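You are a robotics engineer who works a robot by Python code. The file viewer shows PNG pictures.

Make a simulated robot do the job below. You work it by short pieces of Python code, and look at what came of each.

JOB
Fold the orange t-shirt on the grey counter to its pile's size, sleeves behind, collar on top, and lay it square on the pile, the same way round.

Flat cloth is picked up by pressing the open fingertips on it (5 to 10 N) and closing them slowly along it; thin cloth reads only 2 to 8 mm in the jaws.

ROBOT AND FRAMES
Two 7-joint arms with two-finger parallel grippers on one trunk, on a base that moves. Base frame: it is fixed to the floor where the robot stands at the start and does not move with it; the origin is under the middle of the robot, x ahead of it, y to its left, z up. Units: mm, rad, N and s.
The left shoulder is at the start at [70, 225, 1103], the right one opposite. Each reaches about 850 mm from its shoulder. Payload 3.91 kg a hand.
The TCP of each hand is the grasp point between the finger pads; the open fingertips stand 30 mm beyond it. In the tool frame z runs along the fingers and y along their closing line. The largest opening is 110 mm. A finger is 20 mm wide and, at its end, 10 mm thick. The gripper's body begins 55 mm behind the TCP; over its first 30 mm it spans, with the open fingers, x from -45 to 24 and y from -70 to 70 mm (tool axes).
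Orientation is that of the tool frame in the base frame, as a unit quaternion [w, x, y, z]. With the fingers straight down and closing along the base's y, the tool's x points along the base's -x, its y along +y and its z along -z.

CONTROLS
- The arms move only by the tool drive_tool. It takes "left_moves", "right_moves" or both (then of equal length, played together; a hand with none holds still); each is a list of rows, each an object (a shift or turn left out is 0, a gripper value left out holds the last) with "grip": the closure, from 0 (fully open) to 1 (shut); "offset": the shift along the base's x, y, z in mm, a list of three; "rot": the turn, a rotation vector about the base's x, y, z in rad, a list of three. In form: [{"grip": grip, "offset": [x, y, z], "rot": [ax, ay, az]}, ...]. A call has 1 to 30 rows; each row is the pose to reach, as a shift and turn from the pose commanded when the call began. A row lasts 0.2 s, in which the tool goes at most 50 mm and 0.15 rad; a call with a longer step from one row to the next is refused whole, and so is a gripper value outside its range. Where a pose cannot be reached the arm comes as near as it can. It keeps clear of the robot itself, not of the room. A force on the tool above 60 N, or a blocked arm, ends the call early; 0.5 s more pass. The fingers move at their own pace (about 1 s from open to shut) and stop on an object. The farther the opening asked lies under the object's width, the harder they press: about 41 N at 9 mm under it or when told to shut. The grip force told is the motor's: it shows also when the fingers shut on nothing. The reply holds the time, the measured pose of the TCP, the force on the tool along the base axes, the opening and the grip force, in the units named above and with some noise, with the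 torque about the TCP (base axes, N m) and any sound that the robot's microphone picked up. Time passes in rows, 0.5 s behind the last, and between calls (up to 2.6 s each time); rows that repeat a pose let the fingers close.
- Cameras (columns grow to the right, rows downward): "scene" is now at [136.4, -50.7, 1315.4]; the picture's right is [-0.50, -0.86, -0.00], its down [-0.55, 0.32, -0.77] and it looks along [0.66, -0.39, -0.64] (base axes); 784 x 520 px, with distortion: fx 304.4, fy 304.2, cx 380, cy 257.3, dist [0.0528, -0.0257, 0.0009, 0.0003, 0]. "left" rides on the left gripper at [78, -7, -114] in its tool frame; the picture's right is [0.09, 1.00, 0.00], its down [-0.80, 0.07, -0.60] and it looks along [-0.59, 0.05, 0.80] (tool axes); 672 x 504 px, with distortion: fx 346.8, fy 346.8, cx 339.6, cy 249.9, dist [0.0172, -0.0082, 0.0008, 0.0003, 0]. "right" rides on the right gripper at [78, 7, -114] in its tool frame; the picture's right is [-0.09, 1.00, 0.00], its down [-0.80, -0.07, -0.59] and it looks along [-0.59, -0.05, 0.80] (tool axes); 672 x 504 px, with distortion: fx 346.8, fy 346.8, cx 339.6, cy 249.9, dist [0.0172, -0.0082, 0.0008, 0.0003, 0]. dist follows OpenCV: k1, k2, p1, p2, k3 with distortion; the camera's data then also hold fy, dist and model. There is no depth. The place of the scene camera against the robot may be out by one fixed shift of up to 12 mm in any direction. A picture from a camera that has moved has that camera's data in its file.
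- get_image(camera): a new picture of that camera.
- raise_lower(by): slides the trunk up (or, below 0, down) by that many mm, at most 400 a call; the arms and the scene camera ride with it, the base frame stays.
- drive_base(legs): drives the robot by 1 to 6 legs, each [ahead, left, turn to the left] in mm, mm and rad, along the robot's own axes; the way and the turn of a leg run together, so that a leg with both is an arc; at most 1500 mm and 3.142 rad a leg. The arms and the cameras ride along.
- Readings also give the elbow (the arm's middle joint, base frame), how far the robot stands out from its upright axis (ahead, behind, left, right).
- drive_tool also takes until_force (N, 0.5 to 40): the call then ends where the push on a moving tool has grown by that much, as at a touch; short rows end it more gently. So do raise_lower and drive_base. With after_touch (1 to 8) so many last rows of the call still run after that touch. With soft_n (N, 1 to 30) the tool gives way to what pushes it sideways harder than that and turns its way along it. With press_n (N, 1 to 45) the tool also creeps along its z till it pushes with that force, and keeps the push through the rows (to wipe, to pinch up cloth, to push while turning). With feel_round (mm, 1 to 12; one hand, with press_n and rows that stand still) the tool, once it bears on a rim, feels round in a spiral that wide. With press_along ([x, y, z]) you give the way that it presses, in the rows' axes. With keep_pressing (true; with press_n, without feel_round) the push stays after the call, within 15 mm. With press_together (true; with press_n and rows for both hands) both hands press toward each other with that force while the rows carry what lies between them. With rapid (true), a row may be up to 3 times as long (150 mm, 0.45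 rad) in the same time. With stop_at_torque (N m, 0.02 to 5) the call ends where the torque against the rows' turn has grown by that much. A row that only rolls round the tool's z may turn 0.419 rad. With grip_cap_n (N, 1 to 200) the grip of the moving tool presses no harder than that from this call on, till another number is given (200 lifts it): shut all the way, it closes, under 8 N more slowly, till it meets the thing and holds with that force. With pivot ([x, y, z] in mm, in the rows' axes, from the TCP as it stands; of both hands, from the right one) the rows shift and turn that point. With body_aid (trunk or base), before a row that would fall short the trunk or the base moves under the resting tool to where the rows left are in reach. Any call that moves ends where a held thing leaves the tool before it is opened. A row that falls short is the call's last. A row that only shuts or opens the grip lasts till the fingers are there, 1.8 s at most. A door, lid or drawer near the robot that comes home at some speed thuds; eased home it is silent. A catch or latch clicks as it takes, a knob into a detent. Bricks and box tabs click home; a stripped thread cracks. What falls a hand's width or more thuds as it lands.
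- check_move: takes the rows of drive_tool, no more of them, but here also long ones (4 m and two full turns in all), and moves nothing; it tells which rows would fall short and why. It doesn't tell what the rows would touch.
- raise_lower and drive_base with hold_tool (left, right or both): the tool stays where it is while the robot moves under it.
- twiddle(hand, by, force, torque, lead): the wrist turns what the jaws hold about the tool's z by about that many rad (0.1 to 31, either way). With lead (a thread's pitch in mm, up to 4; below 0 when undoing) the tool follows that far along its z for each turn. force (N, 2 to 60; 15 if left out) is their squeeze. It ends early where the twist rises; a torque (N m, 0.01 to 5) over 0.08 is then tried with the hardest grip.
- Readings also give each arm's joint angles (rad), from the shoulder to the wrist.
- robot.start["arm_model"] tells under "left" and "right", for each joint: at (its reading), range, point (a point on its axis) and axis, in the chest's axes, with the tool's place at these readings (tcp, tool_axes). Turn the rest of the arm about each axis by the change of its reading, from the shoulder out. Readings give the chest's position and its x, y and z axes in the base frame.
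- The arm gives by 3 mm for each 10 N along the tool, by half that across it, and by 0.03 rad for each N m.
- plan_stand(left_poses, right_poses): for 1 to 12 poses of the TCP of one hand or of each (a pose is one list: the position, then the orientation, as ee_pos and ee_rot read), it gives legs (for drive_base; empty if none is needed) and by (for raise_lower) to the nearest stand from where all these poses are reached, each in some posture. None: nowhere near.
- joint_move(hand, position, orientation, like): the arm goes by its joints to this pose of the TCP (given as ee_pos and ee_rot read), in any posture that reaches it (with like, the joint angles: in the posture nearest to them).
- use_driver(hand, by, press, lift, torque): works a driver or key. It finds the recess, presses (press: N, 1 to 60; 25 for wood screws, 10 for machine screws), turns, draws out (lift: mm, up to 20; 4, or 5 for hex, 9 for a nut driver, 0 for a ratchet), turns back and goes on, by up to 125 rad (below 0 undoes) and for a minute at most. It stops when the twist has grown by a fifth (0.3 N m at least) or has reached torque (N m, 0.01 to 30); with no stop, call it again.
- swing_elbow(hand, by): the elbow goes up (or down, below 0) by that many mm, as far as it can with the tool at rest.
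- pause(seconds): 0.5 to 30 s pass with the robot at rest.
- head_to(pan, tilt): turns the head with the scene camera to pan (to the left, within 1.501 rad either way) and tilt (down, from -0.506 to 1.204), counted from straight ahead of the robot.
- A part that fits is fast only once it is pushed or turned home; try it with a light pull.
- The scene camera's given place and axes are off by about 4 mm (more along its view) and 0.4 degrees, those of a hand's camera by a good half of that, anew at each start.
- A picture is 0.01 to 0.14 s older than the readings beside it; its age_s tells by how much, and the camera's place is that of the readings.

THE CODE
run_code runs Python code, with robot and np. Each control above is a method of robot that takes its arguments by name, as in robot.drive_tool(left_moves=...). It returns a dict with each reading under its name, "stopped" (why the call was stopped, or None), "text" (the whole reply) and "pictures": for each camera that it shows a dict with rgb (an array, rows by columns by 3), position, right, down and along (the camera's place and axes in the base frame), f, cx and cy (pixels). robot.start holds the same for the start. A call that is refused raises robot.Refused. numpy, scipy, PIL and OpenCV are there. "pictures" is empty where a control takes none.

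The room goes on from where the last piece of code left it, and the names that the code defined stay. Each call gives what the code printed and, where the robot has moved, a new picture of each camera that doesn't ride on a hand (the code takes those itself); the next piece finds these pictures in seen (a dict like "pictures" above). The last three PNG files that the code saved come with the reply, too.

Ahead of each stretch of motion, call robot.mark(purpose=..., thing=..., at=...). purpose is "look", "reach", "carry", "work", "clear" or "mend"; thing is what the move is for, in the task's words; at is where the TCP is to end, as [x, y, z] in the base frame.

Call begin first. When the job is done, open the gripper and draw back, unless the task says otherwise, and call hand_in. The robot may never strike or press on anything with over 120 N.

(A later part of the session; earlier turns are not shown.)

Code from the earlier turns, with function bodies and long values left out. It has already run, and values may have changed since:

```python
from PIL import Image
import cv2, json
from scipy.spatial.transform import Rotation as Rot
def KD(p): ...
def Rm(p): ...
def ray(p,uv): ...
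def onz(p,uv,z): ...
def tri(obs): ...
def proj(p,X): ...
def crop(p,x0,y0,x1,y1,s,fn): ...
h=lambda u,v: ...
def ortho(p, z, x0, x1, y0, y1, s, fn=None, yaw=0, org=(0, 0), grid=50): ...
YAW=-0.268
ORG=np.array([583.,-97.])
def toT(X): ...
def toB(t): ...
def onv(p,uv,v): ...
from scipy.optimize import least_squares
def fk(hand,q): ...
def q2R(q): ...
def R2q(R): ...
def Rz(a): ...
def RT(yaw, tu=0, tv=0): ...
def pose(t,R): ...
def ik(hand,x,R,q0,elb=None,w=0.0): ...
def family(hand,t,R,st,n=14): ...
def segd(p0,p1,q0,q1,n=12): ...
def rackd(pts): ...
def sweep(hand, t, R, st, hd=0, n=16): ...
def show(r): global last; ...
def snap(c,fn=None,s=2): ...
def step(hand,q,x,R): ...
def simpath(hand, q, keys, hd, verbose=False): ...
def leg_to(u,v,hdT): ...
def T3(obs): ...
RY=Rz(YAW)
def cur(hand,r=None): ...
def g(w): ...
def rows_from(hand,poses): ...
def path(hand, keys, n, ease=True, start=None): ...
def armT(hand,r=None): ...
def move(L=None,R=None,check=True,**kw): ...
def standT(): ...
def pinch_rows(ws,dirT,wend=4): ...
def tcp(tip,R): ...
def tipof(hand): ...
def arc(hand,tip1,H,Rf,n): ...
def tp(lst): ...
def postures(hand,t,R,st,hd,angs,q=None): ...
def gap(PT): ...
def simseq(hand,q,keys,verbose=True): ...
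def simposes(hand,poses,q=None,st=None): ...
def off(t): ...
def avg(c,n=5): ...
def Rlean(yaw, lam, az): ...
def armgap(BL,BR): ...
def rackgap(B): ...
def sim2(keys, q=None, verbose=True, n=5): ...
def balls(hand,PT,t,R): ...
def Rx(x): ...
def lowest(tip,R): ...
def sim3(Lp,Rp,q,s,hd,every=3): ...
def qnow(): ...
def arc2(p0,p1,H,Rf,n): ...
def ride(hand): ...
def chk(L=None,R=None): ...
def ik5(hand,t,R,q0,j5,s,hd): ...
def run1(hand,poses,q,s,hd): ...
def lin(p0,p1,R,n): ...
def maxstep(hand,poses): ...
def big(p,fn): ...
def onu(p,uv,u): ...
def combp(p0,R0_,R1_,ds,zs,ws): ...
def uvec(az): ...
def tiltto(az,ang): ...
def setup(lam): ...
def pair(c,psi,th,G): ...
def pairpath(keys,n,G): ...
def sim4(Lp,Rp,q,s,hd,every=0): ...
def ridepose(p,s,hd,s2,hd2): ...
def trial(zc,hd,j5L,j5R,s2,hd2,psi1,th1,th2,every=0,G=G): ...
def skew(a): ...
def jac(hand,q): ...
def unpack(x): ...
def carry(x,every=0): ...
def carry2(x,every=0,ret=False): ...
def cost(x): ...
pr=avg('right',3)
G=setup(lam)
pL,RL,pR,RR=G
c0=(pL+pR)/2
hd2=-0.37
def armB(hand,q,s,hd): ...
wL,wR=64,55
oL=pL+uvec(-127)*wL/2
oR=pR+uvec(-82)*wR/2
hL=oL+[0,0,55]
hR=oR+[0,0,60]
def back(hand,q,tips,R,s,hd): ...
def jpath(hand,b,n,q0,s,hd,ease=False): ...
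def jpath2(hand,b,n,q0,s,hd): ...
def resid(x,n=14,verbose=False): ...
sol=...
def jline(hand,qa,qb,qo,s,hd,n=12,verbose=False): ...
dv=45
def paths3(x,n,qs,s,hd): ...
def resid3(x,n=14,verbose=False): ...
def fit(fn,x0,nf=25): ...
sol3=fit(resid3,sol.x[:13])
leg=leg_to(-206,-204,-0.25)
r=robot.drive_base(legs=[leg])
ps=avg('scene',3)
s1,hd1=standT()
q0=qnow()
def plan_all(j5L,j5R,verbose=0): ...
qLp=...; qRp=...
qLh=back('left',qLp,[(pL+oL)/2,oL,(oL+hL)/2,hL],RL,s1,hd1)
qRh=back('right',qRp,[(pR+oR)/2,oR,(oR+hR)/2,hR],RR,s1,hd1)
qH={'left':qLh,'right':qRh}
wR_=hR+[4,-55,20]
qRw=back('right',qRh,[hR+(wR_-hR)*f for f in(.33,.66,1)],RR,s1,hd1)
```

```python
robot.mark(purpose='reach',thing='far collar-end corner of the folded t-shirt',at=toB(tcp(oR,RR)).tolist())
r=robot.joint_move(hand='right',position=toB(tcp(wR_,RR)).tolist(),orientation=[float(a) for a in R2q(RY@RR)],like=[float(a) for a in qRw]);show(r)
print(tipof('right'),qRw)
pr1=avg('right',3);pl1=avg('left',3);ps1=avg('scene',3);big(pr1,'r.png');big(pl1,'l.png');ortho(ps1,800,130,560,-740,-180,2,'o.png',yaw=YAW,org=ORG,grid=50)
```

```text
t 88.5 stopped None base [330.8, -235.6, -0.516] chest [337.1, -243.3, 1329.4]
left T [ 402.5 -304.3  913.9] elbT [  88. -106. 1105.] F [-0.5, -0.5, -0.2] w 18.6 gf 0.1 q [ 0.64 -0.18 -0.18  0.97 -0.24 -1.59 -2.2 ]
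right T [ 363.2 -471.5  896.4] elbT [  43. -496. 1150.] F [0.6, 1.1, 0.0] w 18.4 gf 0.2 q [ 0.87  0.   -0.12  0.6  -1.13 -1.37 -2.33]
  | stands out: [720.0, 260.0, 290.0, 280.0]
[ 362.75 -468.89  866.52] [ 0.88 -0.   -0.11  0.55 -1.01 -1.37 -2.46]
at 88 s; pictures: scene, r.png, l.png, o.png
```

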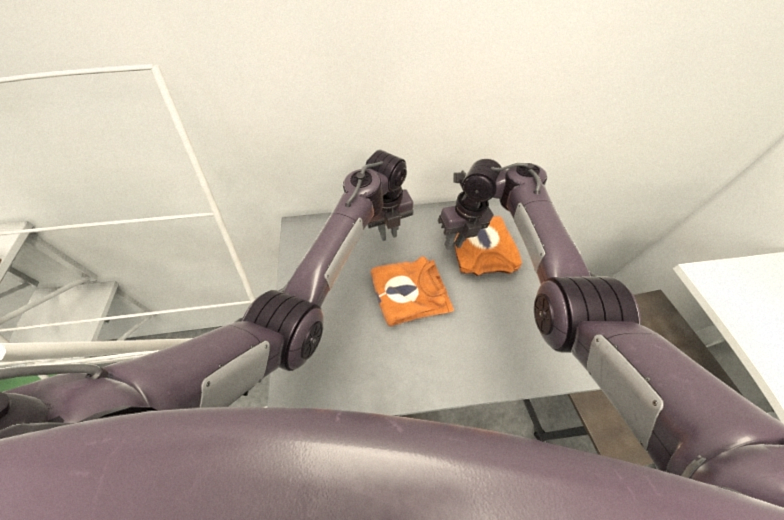

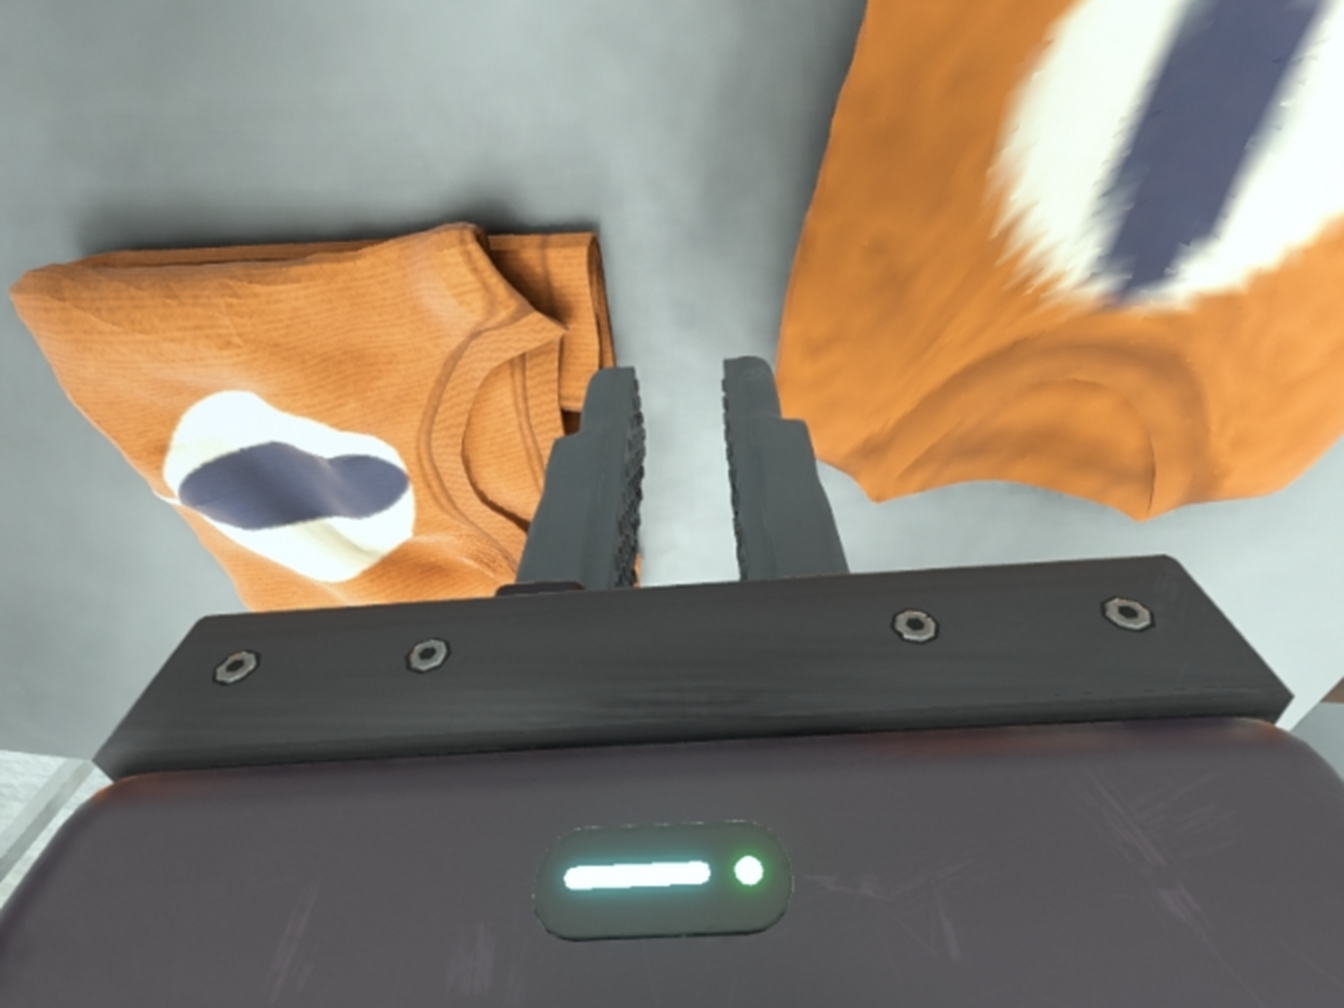

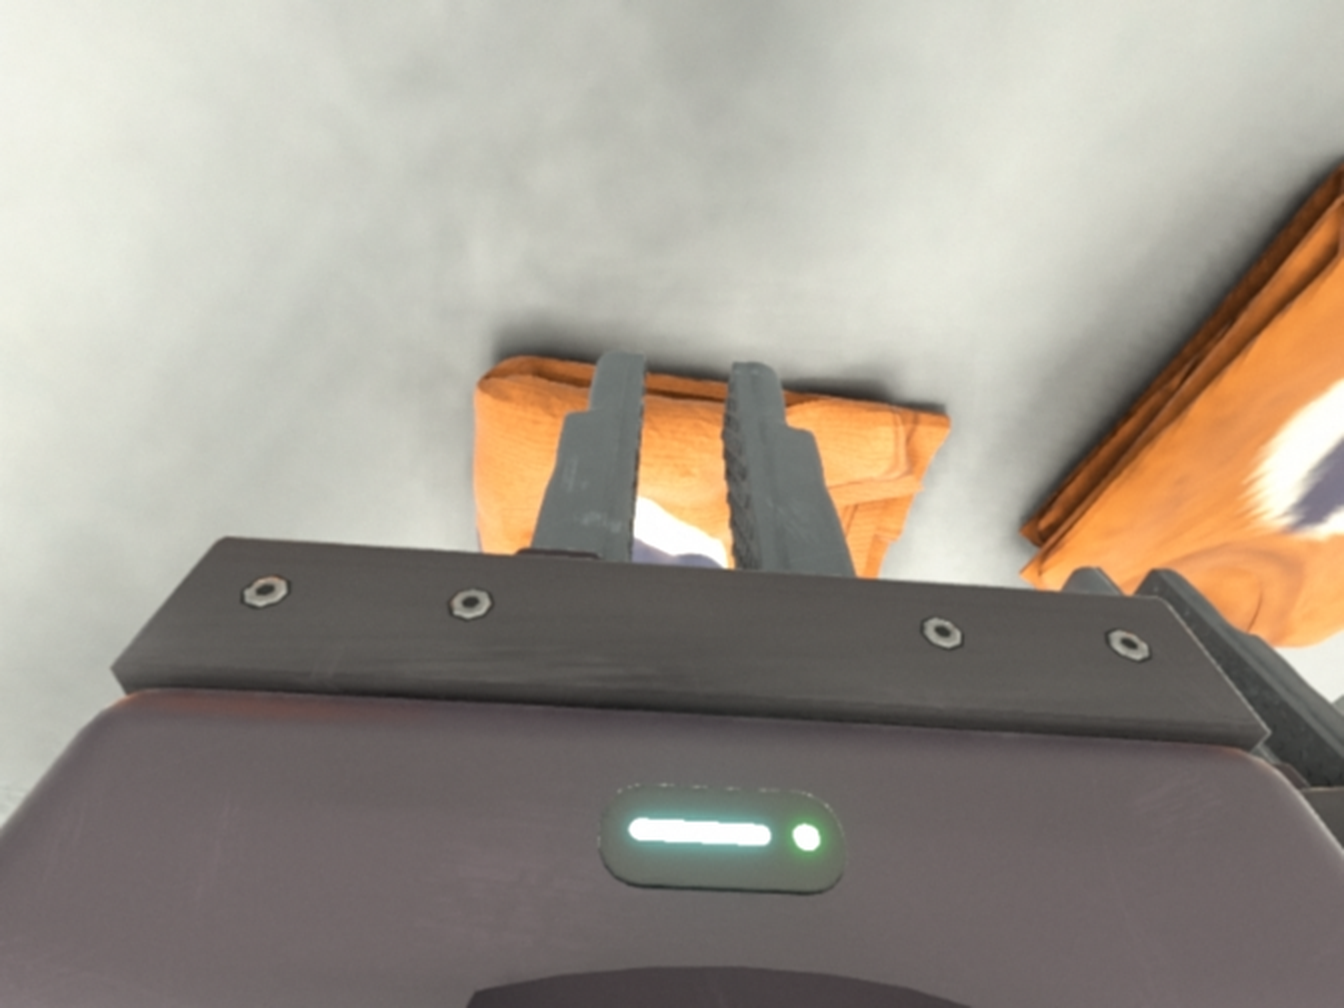

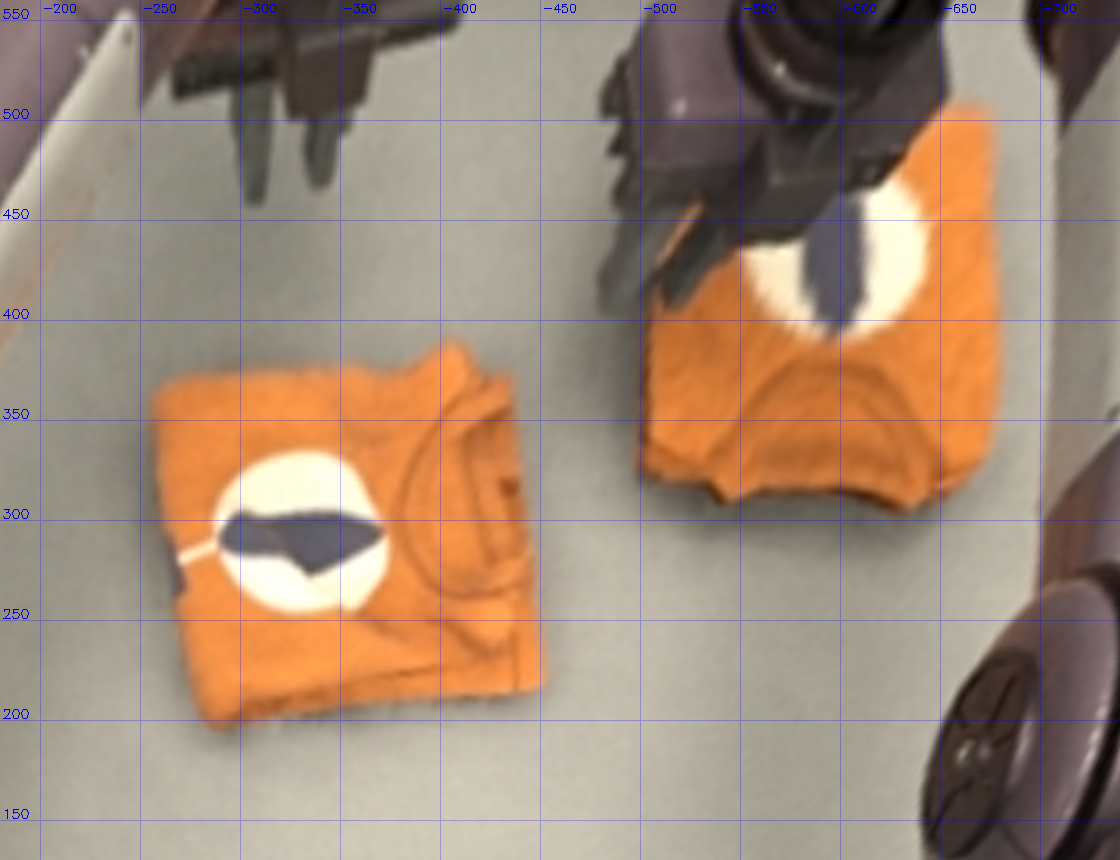

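```python
s1,hd1=standT();q0=qnow();qRw=q0['right'];wR_=tipof('right')
sol3=fit(resid3,sol3.x);print(sol3.cost,sol3.x);_=resid3(sol3.x,verbose=True)
P=paths3(sol3.x,20,q0,s1,hd1);print(maxstep('left',P['left']))
o,qa=sim4(P['left'],P['right'],q0,s1,hd1);print(o,qa)
def chain(qa,verbose=0):
    L=lin(hL,oL,RL,3)+lin(oL,pL,RL,2);R=lin(hR,oR,RR,3)+lin(oR,pR,RR,2)
    o0,q=sim4(L,R,qa,s1,hd1,verbose);print(o0,q)
    L,R=pairpath([(0,*c0,0,0),(.3,281,-436,848,-26,3),(.65,335,-470,920,-80,30),(1,470,-480,970,-88,37)],12,G)
    o1,q=sim4(L,R,q,s1,hd1,verbose)
    c2=ridepose((470,-480,970),s1,hd1,s1,hd2)
    L,R=pairpath([(0,*c2,-88+np.degrees(hd2-hd1),37),(.35,470,-594,972,-99,62),(.5,478,-594,945,-99,62),(.8,410,-594,900,-99,55),(1,352,-594,832,-99,47)],12,G)
    o2,q=sim4(L,R,q,s1,hd2,verbose);print(o1,o2)
chain(qa,1)
```

```text
78.2192707889234 [-0.85 -0.    0.2  -0.04 -0.19  0.47  0.1   0.18  0.01  0.03  0.14 -0.08 -0.  ]
0 34 35 [ 378. -299.  888.] [ 0.05 -0.04 -1.  ] [ 0.55 -0.17 -0.25  1.1  -0.12 -1.61 -2.02] [ 363. -469.  867.] [-0.01  0.09 -1.  ] [ 0.91  0.01 -0.15  0.52 -1.05 -1.32 -2.41]
1 32 35 [ 361. -300.  887.] [ 0.09 -0.03 -1.  ] [ 0.47 -0.15 -0.34  1.21  0.01 -1.62 -1.84] [ 363. -469.  867.] [-0.01  0.09 -1.  ] [ 0.91  0.01 -0.15  0.52 -1.05 -1.32 -2.41]
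2 30 35 [ 343. -304.  886.] [ 0.14 -0.02 -0.99] [ 0.41 -0.11 -0.46  1.31  0.15 -1.61 -1.64] [ 363. -469.  867.] [-0.01  0.09 -1.  ] [ 0.91  0.01 -0.15  0.52 -1.05 -1.32 -2.41]
3 29 35 [ 325. -312.  884.] [ 0.22 -0.01 -0.98] [ 0.38 -0.06 -0.61  1.38  0.31 -1.58 -1.42] [ 363. -469.  867.] [-0.01  0.09 -1.  ] [ 0.91  0.01 -0.15  0.52 -1.05 -1.32 -2.41]
4 30 35 [ 307. -325.  882.] [ 0.31  0.01 -0.95] [ 0.38 -0.   -0.81  1.42  0.48 -1.55 -1.18] [ 363. -469.  867.] [-0.01  0.09 -1.  ] [ 0.91  0.01 -0.15  0.52 -1.05 -1.32 -2.41]
5 35 29 [ 291. -340.  880.] [ 0.41  0.04 -0.91] [ 0.43  0.03 -1.03  1.42  0.67 -1.52 -0.93] [ 363. -469.  867.] [-0.01  0.09 -1.  ] [ 0.91  0.01 -0.15  0.52 -1.05 -1.32 -2.41]
6 46 28 [ 276. -357.  878.] [ 0.51  0.06 -0.86] [ 0.51  0.02 -1.25  1.37  0.85 -1.5  -0.7 ] [ 363. -469.  867.] [-0.01  0.09 -1.  ] [ 0.91  0.01 -0.15  0.52 -1.05 -1.32 -2.41]
7 45 35 [ 263. -375.  875.] [ 0.59  0.07 -0.8 ] [ 0.57 -0.04 -1.43  1.28  1.01 -1.48 -0.51] [ 363. -469.  867.] [-0.01  0.09 -1.  ] [ 0.91  0.01 -0.15  0.52 -1.05 -1.32 -2.41]
8 39 35 [ 253. -392.  871.] [ 0.66  0.06 -0.75] [ 0.58 -0.11 -1.53  1.18  1.12 -1.44 -0.36] [ 363. -467.  866.] [-0.01  0.09 -1.  ] [ 0.91  0.01 -0.16  0.52 -1.05 -1.32 -2.4 ]
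9 35 35 [ 246. -407.  867.] [ 0.7   0.03 -0.72] [ 0.54 -0.16 -1.54  1.12  1.17 -1.34 -0.26] [ 362. -459.  863.] [-0.01  0.09 -1.  ] [ 0.9  -0.01 -0.17  0.53 -1.04 -1.32 -2.4 ]
10 34 35 [ 241. -419.  863.] [ 0.7  -0.03 -0.71] [ 0.48 -0.16 -1.48  1.13  1.13 -1.22 -0.17] [ 361. -445.  858.] [-0.01  0.09 -1.  ] [ 0.88 -0.02 -0.19  0.54 -1.03 -1.31 -2.39]
11 34 35 [ 239. -428.  858.] [ 0.68 -0.11 -0.73] [ 0.4  -0.13 -1.37  1.2   1.01 -1.12 -0.09] [ 360. -430.  853.] [-0.01  0.09 -1.  ] [ 0.87 -0.04 -0.21  0.54 -1.   -1.31 -2.38]
12 39 35 [ 237. -434.  852.] [ 0.61 -0.21 -0.76] [ 0.3  -0.09 -1.21  1.31  0.82 -1.04 -0.02] [ 360. -418.  848.] [-0.01  0.09 -1.  ] [ 0.86 -0.06 -0.22  0.55 -0.99 -1.3  -2.37]
13 42 35 [ 234. -437.  848.] [ 0.51 -0.3  -0.81] [ 0.19 -0.08 -1.    1.39  0.57 -1.01  0.03] [ 360. -414.  847.] [-0.01  0.09 -1.  ] [ 0.86 -0.06 -0.23  0.54 -0.98 -1.3  -2.37]
[np.float64(21.8384002891464), 0.17681867628189502]
{'arms': 29, 'rack': 28, 'eL': 0, 'eR': 0, 'j2L': -0.18, 'j2R': -0.06, 'cam': 0} {'left': array([ 0.19, -0.09, -1.  ,  1.39,  0.57, -1.01,  0.03]), 'right': array([ 0.86, -0.06, -0.23,  0.54, -0.98, -1.3 , -2.37])}
0 52 35 qL [ 0.18 -0.1  -0.98  1.34  0.54 -0.96  0.05] [ -34.  -57. 1040.] qR [ 0.87 -0.06 -0.28  0.48 -0.89 -1.23 -2.44] [  43. -469. 1152.]
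1 60 35 qL [ 0.17 -0.11 -0.97  1.28  0.51 -0.9   0.07] [ -37.  -60. 1040.] qR [ 0.88 -0.07 -0.31  0.39 -0.79 -1.16 -2.53] [  47. -465. 1156.]
2 63 35 qL [ 0.17 -0.12 -0.95  1.22  0.49 -0.85  0.09] [ -38.  -64. 1040.] qR [ 0.92 -0.1  -0.32  0.26 -0.66 -1.09 -2.65] [  54. -458. 1165.]
3 51 35 qL [ 0.16 -0.09 -0.92  1.25  0.45 -0.85  0.09] [ -38.  -54. 1038.] qR [ 0.9  -0.11 -0.34  0.29 -0.68 -1.1  -2.61] [  51. -454. 1161.]
4 40 35 qL [ 0.15 -0.07 -0.89  1.28  0.42 -0.85  0.09] [ -37.  -46. 1037.] qR [ 0.88 -0.13 -0.36  0.32 -0.69 -1.11 -2.57] [  49. -449. 1157.]
{'arms': 40, 'rack': 35, 'eL': 0, 'eR': 0, 'j2L': -0.12, 'j2R': -0.13, 'cam': 0} {'left': array([ 0.15, -0.07, -0.89,  1.28,  0.42, -0.85,  0.09]), 'right': array([ 0.88, -0.13, -0.36,  0.32, -0.69, -1.11, -2.57])}
0 40 35 qL [ 0.13 -0.03 -0.89  1.37  0.36 -0.9   0.04] [ -41.  -35. 1035.] qR [ 0.8  -0.05 -0.34  0.53 -0.89 -1.18 -2.31] [  30. -468. 1135.]
1 40 35 qL [ 0.12 -0.01 -0.86  1.45  0.24 -0.94 -0.  ] [ -42.  -27. 1033.] qR [ 0.74 -0.02 -0.25  0.67 -1.   -1.26 -2.14] [  16. -477. 1122.]
2 40 35 qL [ 0.11 -0.   -0.79  1.51  0.07 -0.99 -0.05] [ -43.  -23. 1033.] qR [ 0.69 -0.   -0.13  0.78 -1.08 -1.33 -1.99] [   6. -480. 1112.]
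3 40 35 qL [ 0.11 -0.02 -0.68  1.54 -0.15 -1.05 -0.12] [ -43.  -28. 1034.] qR [ 0.65 -0.01 -0.    0.87 -1.14 -1.4  -1.85] [  -3. -479. 1104.]
4 40 35 qL [ 0.17 -0.07 -0.57  1.52 -0.42 -1.14 -0.24] [ -27.  -44. 1038.] qR [ 0.59 -0.03  0.17  1.   -1.18 -1.42 -1.7 ] [ -18. -474. 1092.]
5 40 35 qL [ 0.28 -0.1  -0.49  1.44 -0.65 -1.21 -0.39] [   2.  -60. 1049.] qR [ 0.48 -0.05  0.28  1.2  -1.15 -1.34 -1.55] [ -43. -464. 1074.]
6 40 35 qL [ 0.4  -0.1  -0.46  1.37 -0.79 -1.21 -0.53] [  32.  -67. 1062.] qR [ 0.37 -0.04  0.28  1.37 -1.01 -1.22 -1.47] [ -72. -457. 1058.]
7 40 35 qL [ 0.48 -0.1  -0.46  1.3  -0.85 -1.18 -0.61] [  54.  -71. 1074.] qR [ 0.33 -0.03  0.24  1.44 -0.89 -1.15 -1.44] [ -81. -457. 1053.]
8 40 35 qL [ 0.56 -0.1  -0.44  1.23 -0.86 -1.16 -0.66] [  74.  -77. 1088.] qR [ 0.36 -0.02  0.21  1.42 -0.81 -1.11 -1.44] [ -74. -462. 1057.]
9 40 35 qL [ 0.66 -0.1  -0.43  1.11 -0.86 -1.11 -0.73] [  96.  -83. 1107.] qR [ 0.42 -0.    0.16  1.35 -0.71 -1.07 -1.45] [ -59. -470. 1065.]
10 40 31 qL [ 0.78 -0.11 -0.42  0.95 -0.84 -1.05 -0.81] [ 121.  -92. 1133.] qR [ 0.52  0.01  0.11  1.23 -0.62 -1.02 -1.46] [ -36. -479. 1080.]
11 40 27 qL [ 0.94 -0.13 -0.4   0.72 -0.79 -0.97 -0.91] [ 145. -104. 1169.] qR [ 0.66  0.01  0.06  1.05 -0.54 -0.97 -1.5 ] [  -5. -488. 1105.]
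0 40 21 qL [ 0.92 -0.1  -0.57  0.78 -0.63 -0.89 -0.98] [ 153. -141. 1163.] qR [ 0.6   0.03  0.08  1.06 -0.5  -0.76 -1.53] [ -54. -510. 1095.]
1 40 21 qL [ 0.92 -0.08 -0.71  0.8  -0.49 -0.82 -1.04] [ 154. -137. 1162.] qR [ 0.58  0.03  0.09  1.04 -0.47 -0.58 -1.57] [ -61. -509. 1090.]
2 40 21 qL [ 0.93 -0.08 -0.8   0.78 -0.38 -0.76 -1.08] [ 155. -137. 1163.] qR [ 0.58  0.03  0.11  0.99 -0.45 -0.45 -1.6 ] [ -61. -509. 1090.]
3 40 21 qL [ 0.94 -0.08 -0.84  0.75 -0.34 -0.72 -1.1 ] [ 156. -140. 1166.] qR [ 0.59  0.03  0.11  0.94 -0.44 -0.38 -1.62] [ -57. -510. 1093.]
4 40 21 qL [ 0.96 -0.1  -0.85  0.68 -0.32 -0.68 -1.12] [ 156. -146. 1170.] qR [ 0.62  0.03  0.11  0.87 -0.43 -0.34 -1.64] [ -51. -512. 1098.]
5 40 21 qL [ 0.97 -0.13 -0.86  0.59 -0.29 -0.61 -1.14] [ 152. -154. 1174.] qR [ 0.65  0.03  0.1   0.77 -0.42 -0.28 -1.67] [ -45. -515. 1104.]
6 40 21 qL [ 0.95 -0.13 -0.86  0.59 -0.29 -0.61 -1.13] [ 149. -154. 1168.] qR [ 0.62  0.04  0.1   0.79 -0.42 -0.28 -1.67] [ -51. -514. 1099.]
7 40 21 qL [ 0.9  -0.11 -0.86  0.67 -0.3  -0.66 -1.11] [ 144. -146. 1155.] qR [ 0.55  0.04  0.11  0.88 -0.44 -0.34 -1.65] [ -68. -510. 1086.]
8 40 21 qL [ 0.84 -0.1  -0.86  0.75 -0.32 -0.7  -1.08] [ 137. -138. 1142.] qR [ 0.47  0.05  0.12  0.99 -0.46 -0.4  -1.63] [ -87. -506. 1073.]
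9 40 21 qL [ 0.8  -0.1  -0.85  0.78 -0.33 -0.72 -1.06] [ 129. -135. 1132.] qR [ 0.41  0.06  0.12  1.05 -0.47 -0.44 -1.61] [-103. -503. 1064.]
10 40 21 qL [ 0.76 -0.11 -0.85  0.77 -0.34 -0.71 -1.05] [ 119. -136. 1124.] qR [ 0.36  0.08  0.12  1.07 -0.48 -0.46 -1.61] [-117. -502. 1058.]
11 40 21 qL [ 0.72 -0.14 -0.84  0.71 -0.34 -0.67 -1.04] [ 109. -141. 1118.] qR [ 0.32  0.09  0.12  1.06 -0.47 -0.48 -1.62] [-130. -502. 1053.]
{'arms': 40, 'rack': 27, 'eL': 0, 'eR': 0, 'j2L': -0.13, 'j2R': -0.05, 'cam': 0} {'arms': 40, 'rack': 21, 'eL': 0, 'eR': 0, 'j2L': -0.14, 'j2R': 0.03, 'cam': 0}
at 88 s; pictures: none, as the robot has not moved
```

```python
def jpathF(hand,b,fs,q0,s,hd):
    out=[];Rh=Rz(hd)
    for f in fs:
        w=np.sin(np.pi*f);w2=np.sin(2*np.pi*f);ff=f+b[12]*w
        q=q0+(qH[hand]-q0)*ff;x,R,_=fk(hand,q);x=Rh@x+s;R=Rh@R
        out.append((x+100*(w*np.array(b[:3])+w2*np.array(b[6:9])),Rot.from_rotvec(w*np.array(b[3:6])+w2*np.array(b[9:12])).as_matrix()@R,None))
    return out
n=28;a=np.arange(1,n+1)/n;fs=.8*a+.2*(1-np.cos(np.pi*a))/2
L=jpathF('left',sol3.x,fs,q0['left'],s1,hd1)
# blend out the small model offset at the start
_,xm,Rm_,_=armB('left',q0['left'],s1,hd1);xc,Rc=cur('left');dx=xc-xm;dr=Rot.from_matrix(Rc@Rm_.T).as_rotvec();print(dx,dr)
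L=[(t+dx*(1-f),Rot.from_rotvec(dr*(1-f)).as_matrix()@R_,wL if f>.6 else None) for (t,R_,_),f in zip(L,fs)]
R=[]
for f in fs:
    a_=np.clip((f-.6)/.4,0,1);a_=(1-np.cos(np.pi*a_))/2
    R.append((tcp(wR_+(hR-wR_)*a_,RR),RR,wR if f>.6 else None))
print(maxstep('left',L),maxstep('right',R),sim4(L,R,q0,s1,hd1),L[-1][0]+30*L[-1][1][:,2])
c=chk(L,R);print(c)
if 'every row is in reach' in c and 'short' not in c and maxstep('left',L)[1]<.149:
    robot.mark(purpose='reach',thing='near and far collar-end corners of the folded t-shirt',at=toB(tcp(oL,RL)).tolist())
    r=move(L,R);print(tipof('left'),tipof('right'))
    pr2=avg('right',3);pl2=avg('left',3);ps2=avg('scene',3);big(pr2,'r.png');big(pl2,'l.png')
```

```text
[ 8.21 -5.57 -5.06] [0.   0.01 0.  ]
[np.float64(14.3641984217824), 0.13702522254139612] [np.float64(8.175188107603235), 0.004197288346339782] ({'arms': 23, 'rack': 35, 'eL': 0, 'eR': 0, 'j2L': -0.19, 'j2R': -0.06, 'cam': 0}, {'left': array([ 0.18, -0.1 , -0.98,  1.39,  0.59, -1.  , -0.01]), 'right': array([ 0.86, -0.06, -0.23,  0.54, -0.98, -1.3 , -2.37])}) [ 234.32 -437.48  847.88]
every row is in reach
t 94.7 stopped None base [330.8, -235.6, -0.516] chest [335.6, -242.7, 1329.0]
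left T [ 218.4 -428.4  872.6] elbT [ -26.  -50. 1038.] F [-0.7, -0.4, 0.4] w 64.5 gf 0.1 q [ 0.19 -0.05 -1.03  1.44  0.59 -1.03  0.04]
right T [ 359.9 -417.   877.3] elbT [  39. -474. 1139.] F [0.0, 0.4, -0.1] w 55.4 gf 0.1 q [ 0.82 -0.06 -0.22  0.62 -1.05 -1.33 -2.29]
  | left joints allow a turn about the tool's z of: [5.76, -0.175]
  | right joints allow a turn about the tool's z of: [2.443, -1.047]
  | stands out: [700.0, 260.0, 290.0, 280.0]
rack clearance (centre line) 114
[ 233.66 -437.43  848.41] [ 359.62 -414.29  847.42]
at 95 s; pictures: scene, r.png, l.png
```

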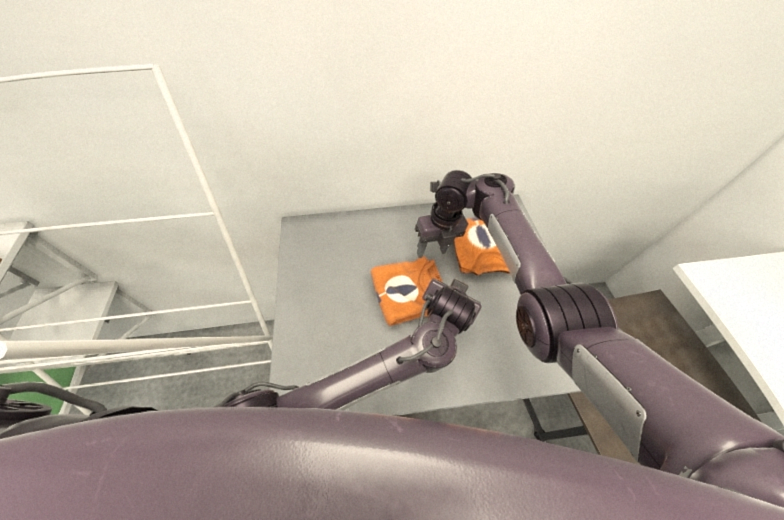

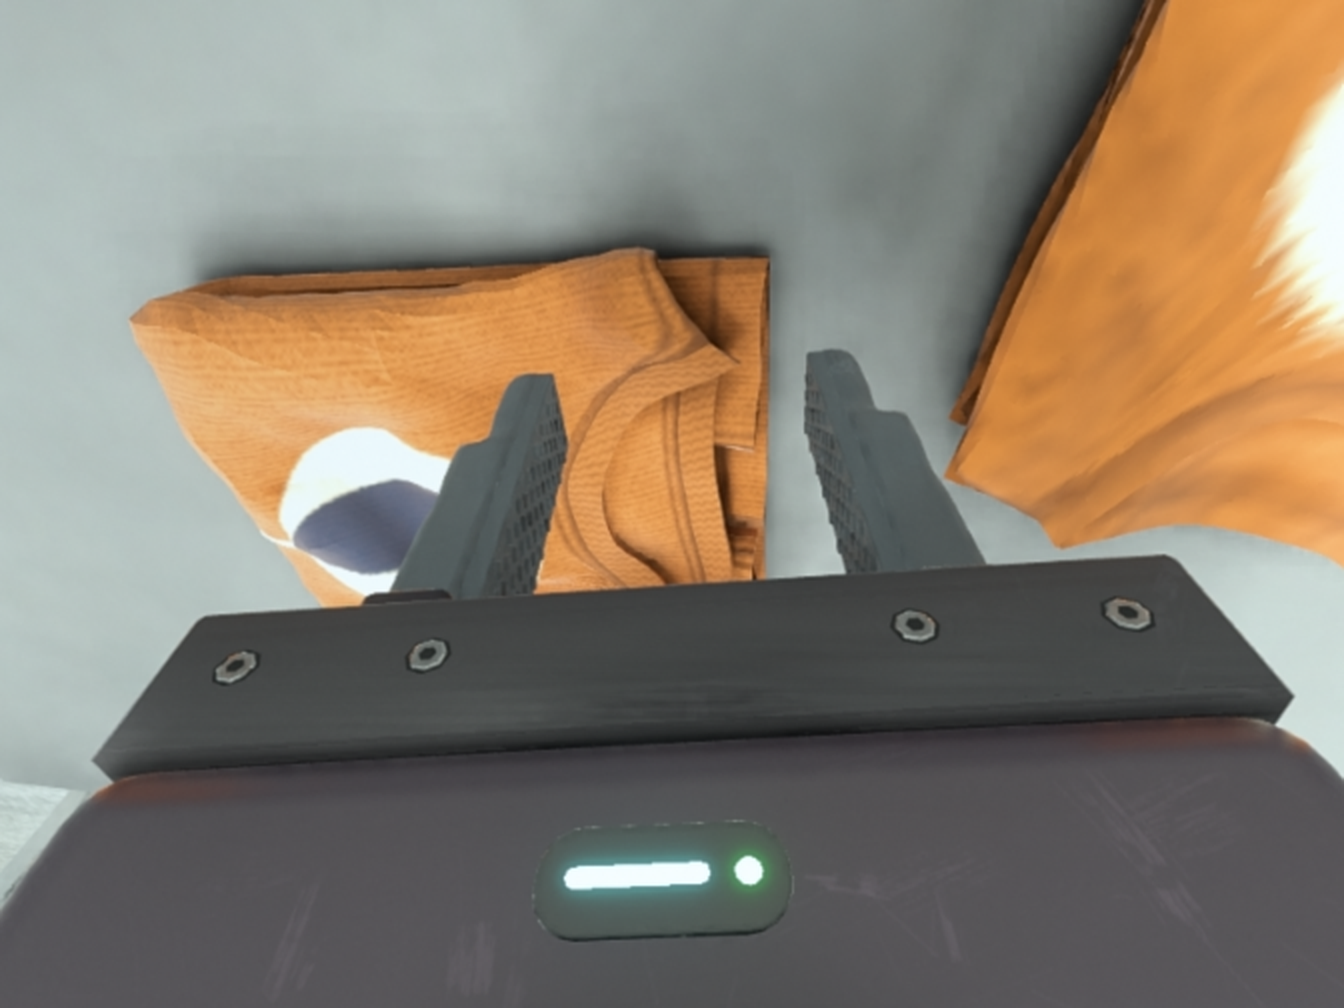

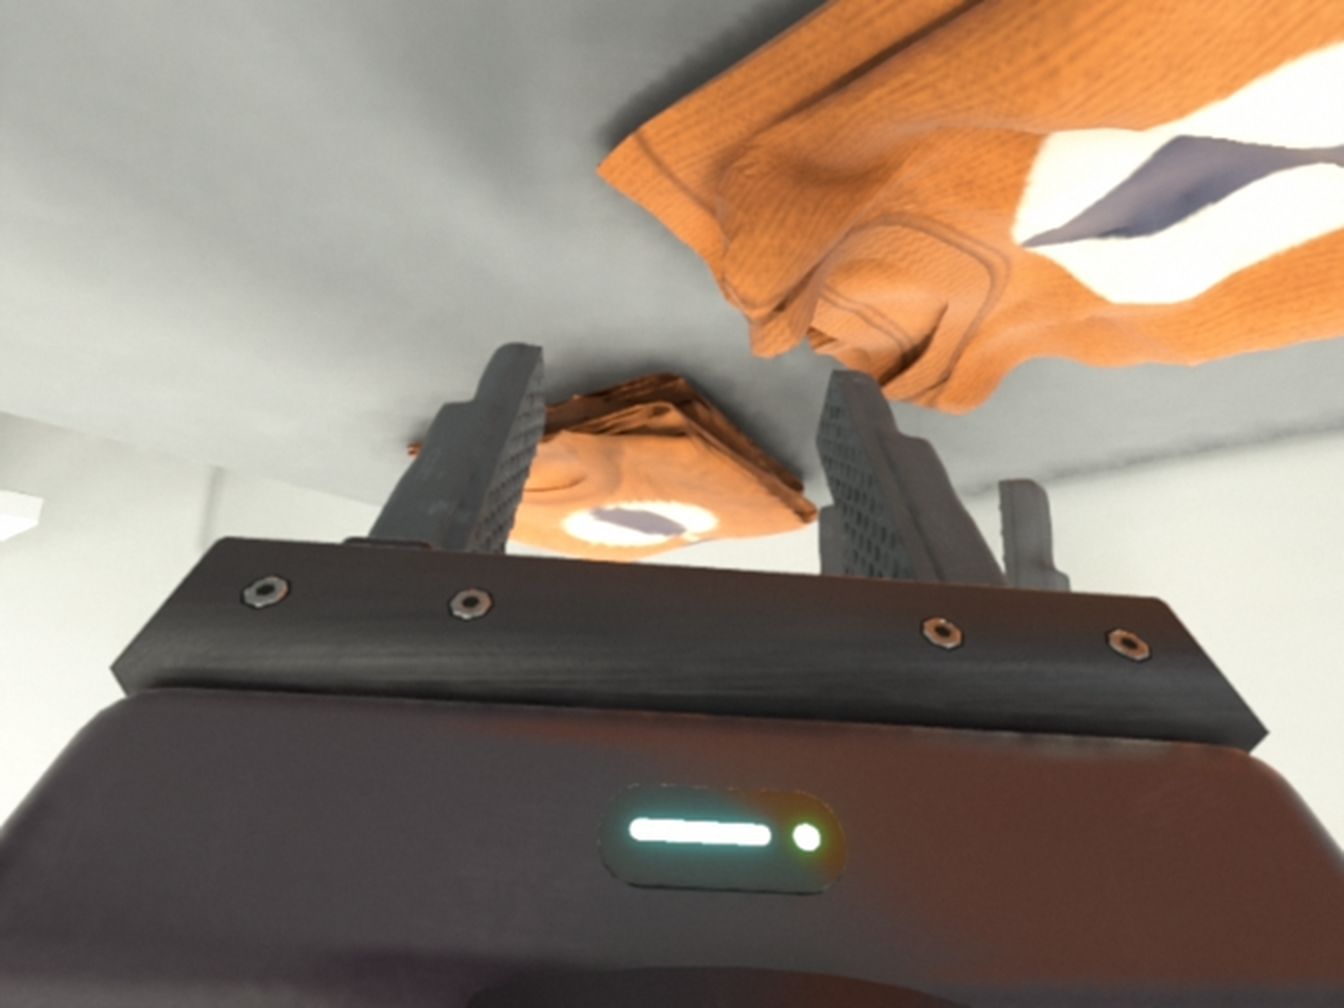

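```python
def projT(p,P):
    P=np.array([toB(x) for x in np.atleast_2d(P)]);C=(P-p['position'])@Rm(p).T;K,Dd=KD(p)
    uv,_=cv2.projectPoints(C.reshape(-1,1,3),np.zeros(3),np.zeros(3),K,np.array(Dd,float));return uv.reshape(-1,2)
def fingers(tip,R,w):
    return [np.array([tip+R@[x,sg*y,0] for x,y in((-10,w/2),(10,w/2),(10,w/2+10),(-10,w/2+10))]) for sg in(1,-1)]
def draw(p,polys,fn):
    im=np.ascontiguousarray(np.array(Image.fromarray(p['rgb']).resize((p['rgb'].shape[1]*2,p['rgb'].shape[0]*2),Image.LANCZOS)))
    for P,c in polys: cv2.polylines(im,[np.round(projT(p,P)*2+.5).astype(np.int32)],True,c,1,cv2.LINE_AA)
    Image.fromarray(im).save(fn)
FL=fingers(oL,RL,wL);FR=fingers(oR,RR,wR)
for f in FL+FR:print(f.round(1).tolist())
pol=[(f,(0,0,255)) for f in FL+FR]+[(f+[0,0,22],(0,160,0)) for f in FL+FR]
draw(pl2,pol,'l.png');draw(pr2,pol,'r.png')
print('near hem corner',T3([(pl2,h(598,168)),(pr,h(737,52))]), toT(onz(pl2,h(598,168),790)),toT(onz(pl2,h(598,168),782)))
print('far hem corner',T3([(pr2,h(769,259)),(pr1,h(597,234))]),toT(onz(pr2,h(769,259),786)))
print(chk(lin(tipof('left'),oL+[0,0,-12],RL,4),lin(tipof('right'),oR+[0,0,-12],RR,4)))
```

```text
[[259.6, -417.2, 801.3], [247.2, -406.7, 789.6], [253.2, -398.7, 790.4], [265.6, -409.2, 802.1]]
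[[221.2, -468.1, 796.2], [208.8, -457.6, 784.5], [202.8, -465.6, 783.7], [215.2, -476.1, 795.4]]
[[353.4, -442.7, 784.5], [373.2, -439.9, 784.5], [374.6, -449.8, 783.6], [354.8, -452.6, 783.6]]
[[345.8, -388.5, 789.5], [365.6, -385.7, 789.5], [364.2, -375.8, 790.4], [344.4, -378.6, 790.4]]
near hem corner (array([ 217.6, -449.6,  786.7]), [0.5, 0.5]) [ 215.48 -447.53  790.  ] [ 222.13 -453.07  782.  ]
far hem corner (array([ 374.1, -434.4,  784.4]), [0.2, 0.2]) [ 374.43 -434.32  786.  ]
every row is in reach
at 95 s; pictures: scene, l.png, r.png
```

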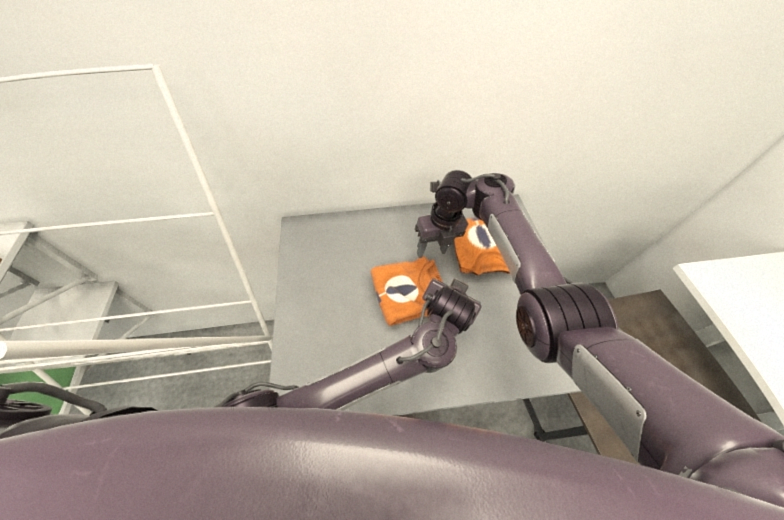

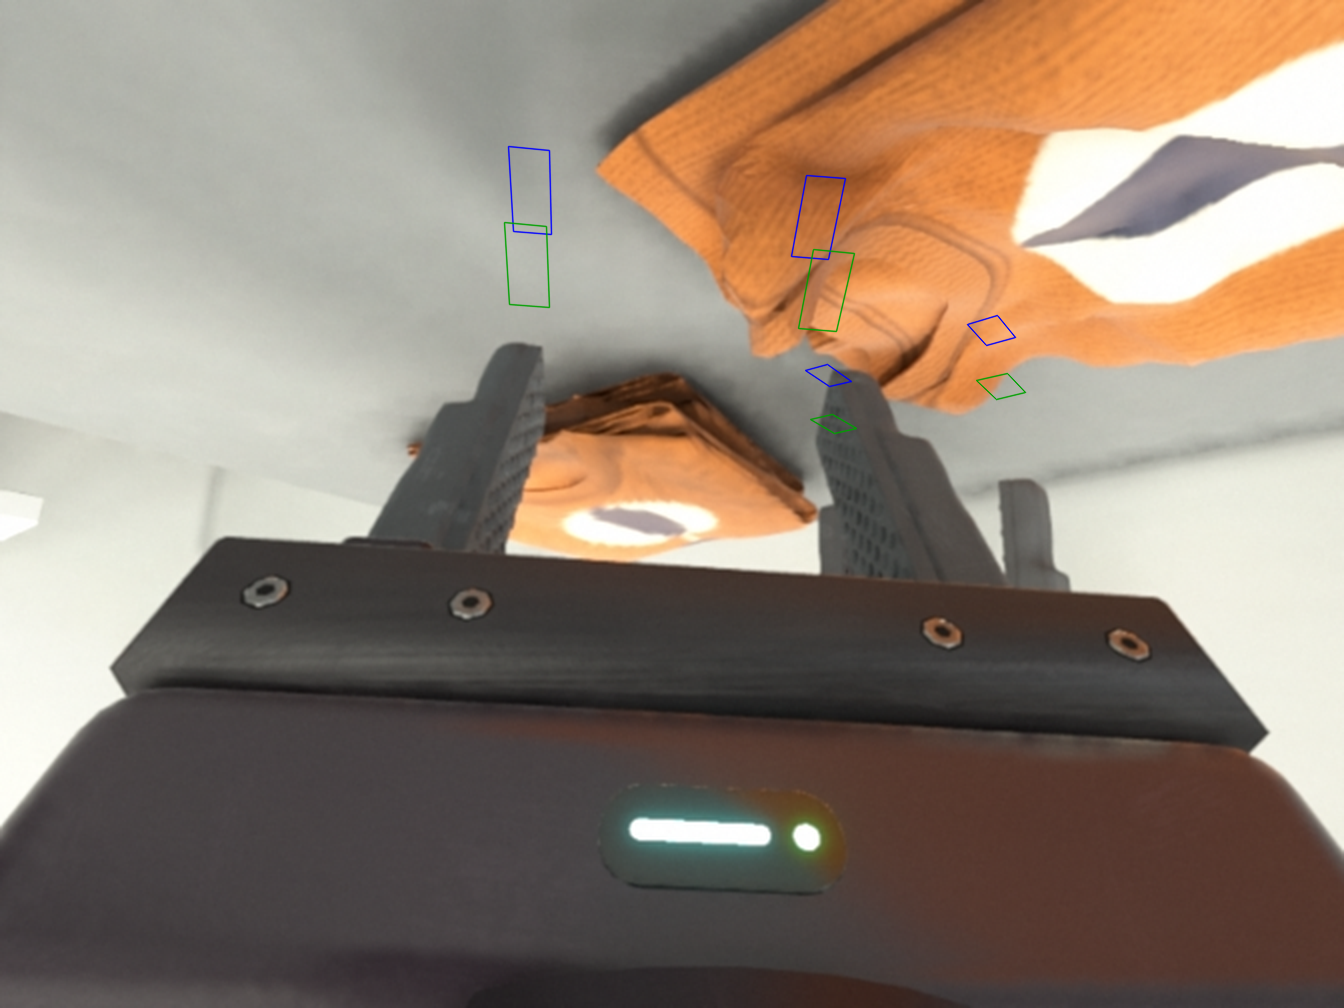

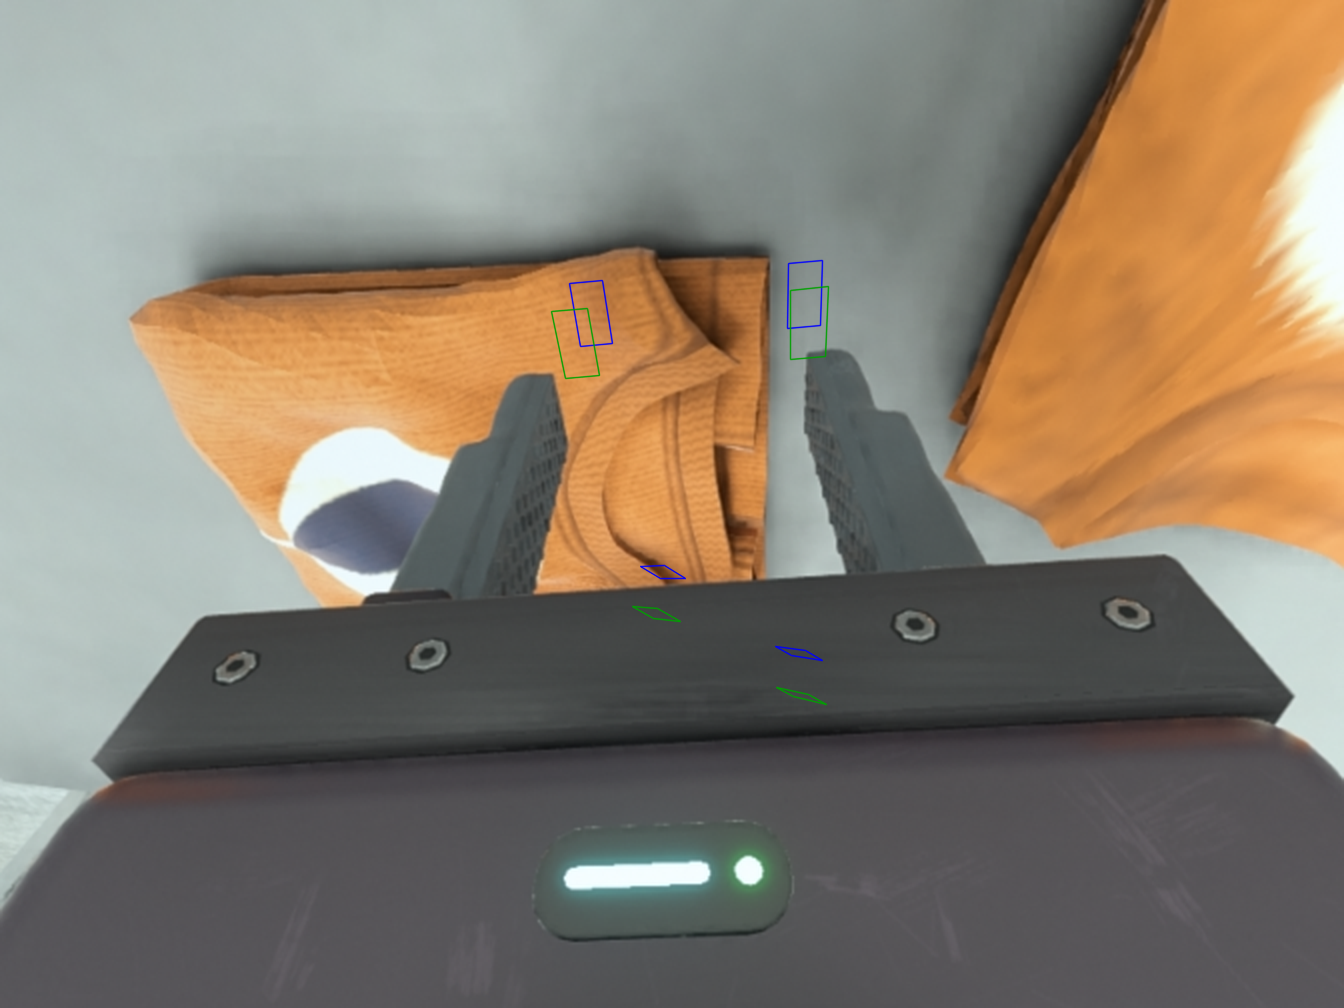

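```python
print(pinch_rows.__code__.co_filename,show.__code__.co_filename)
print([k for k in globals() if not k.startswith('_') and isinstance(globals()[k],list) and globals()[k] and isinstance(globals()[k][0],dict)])
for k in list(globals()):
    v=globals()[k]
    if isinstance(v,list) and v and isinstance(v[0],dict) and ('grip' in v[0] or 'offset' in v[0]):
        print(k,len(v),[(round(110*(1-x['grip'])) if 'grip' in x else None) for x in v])
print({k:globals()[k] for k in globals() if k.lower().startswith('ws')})
```

```text
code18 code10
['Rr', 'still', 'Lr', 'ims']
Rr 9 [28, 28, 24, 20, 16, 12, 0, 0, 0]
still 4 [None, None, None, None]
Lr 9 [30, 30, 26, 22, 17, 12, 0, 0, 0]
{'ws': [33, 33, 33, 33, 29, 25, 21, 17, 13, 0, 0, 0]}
at 95 s; pictures: none, as the robot has not moved
```

```python
robot.mark(purpose='reach',thing='collar-end corners of the folded t-shirt',at=toB(tcp(oL,RL)).tolist())
fs=[.15,.42,.7,.9,1]
tL,tR=tipof('left'),tipof('right')
oL2=oL+[1,0,1];oR2=oR+[-1,0,1]
L=[(tcp(tL+(oL2-tL)*f,RL),RL,None) for f in fs];R=[(tcp(tR+(oR2-tR)*f,RR),RR,None) for f in fs]
r=move(L,R)
robot.mark(purpose='work',thing='pinch up the collar end of the folded t-shirt',at=toB(tcp(pL,RL)).tolist())
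still=[{'offset':[0,0,0]}]*4
r=robot.drive_tool(left_moves=still,right_moves=still,press_n=8,press_along=[0,0,-1],keep_pressing=True);show(r)
for hh in('left','right'):
    for f in fingers(tipof(hh),cur(hh)[1],last[hh+'_width']):print(hh,f.round(1).tolist())
pr3=avg('right',3);pl3=avg('left',3);big(pr3,'r.png');big(pl3,'l.png')
```

```text
t 96.1 stopped None base [330.8, -235.6, -0.516] chest [335.2, -242.5, 1329.1]
left T [ 219.8 -428.2  818.4] elbT [ -36.  -60. 1038.] F [1.4, -1.8, 1.2] w 64.5 gf 0.1 q [ 0.16 -0.09 -0.99  1.27  0.51 -0.87  0.1 ]
right T [ 359.  -417.3  818.1] elbT [  47. -469. 1150.] F [-0.2, 1.6, 3.3] w 55.4 gf 0.4 q [ 0.87 -0.07 -0.36  0.38 -0.78 -1.11 -2.52]
  | left joints allow a turn about the tool's z of: [5.061, 0.0]
  | right joints allow a turn about the tool's z of: [2.443, -0.524]
  | stands out: [700.0, 260.0, 280.0, 280.0]
rack clearance (centre line) 117
t 97.1 stopped None base [330.8, -235.6, -0.516] chest [334.5, -241.8, 1329.2]
left T [ 220.1 -428.7  814.4] elbT [ -35.  -61. 1038.] F [-0.1, -1.7, 6.7] w 64.5 gf 0.1 q [ 0.17 -0.1  -0.98  1.25  0.51 -0.85  0.11]
right T [ 359.  -417.   815.9] elbT [  49. -469. 1152.] F [-0.3, 1.9, 5.2] w 55.4 gf 0.6 q [ 0.87 -0.08 -0.36  0.36 -0.77 -1.1  -2.53]
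  | left joints allow a turn about the tool's z of: [5.061, 0.0]
  | right joints allow a turn about the tool's z of: [2.443, -0.524]
  | stands out: [700.0, 260.0, 280.0, 280.0]
left [[260.9, -417.1, 798.9], [248.5, -406.7, 787.1], [254.5, -398.7, 788.0], [266.8, -409.1, 799.8]]
left [[222.5, -468.7, 793.5], [210.2, -458.2, 781.7], [204.3, -466.2, 780.8], [216.6, -476.7, 792.6]]
right [[352.9, -443.0, 783.4], [372.7, -440.0, 783.4], [374.1, -449.9, 782.5], [354.3, -452.8, 782.5]]
right [[344.7, -388.4, 788.6], [364.5, -385.5, 788.7], [363.1, -375.6, 789.6], [343.3, -378.6, 789.6]]
at 98 s; pictures: scene, r.png, l.png
```

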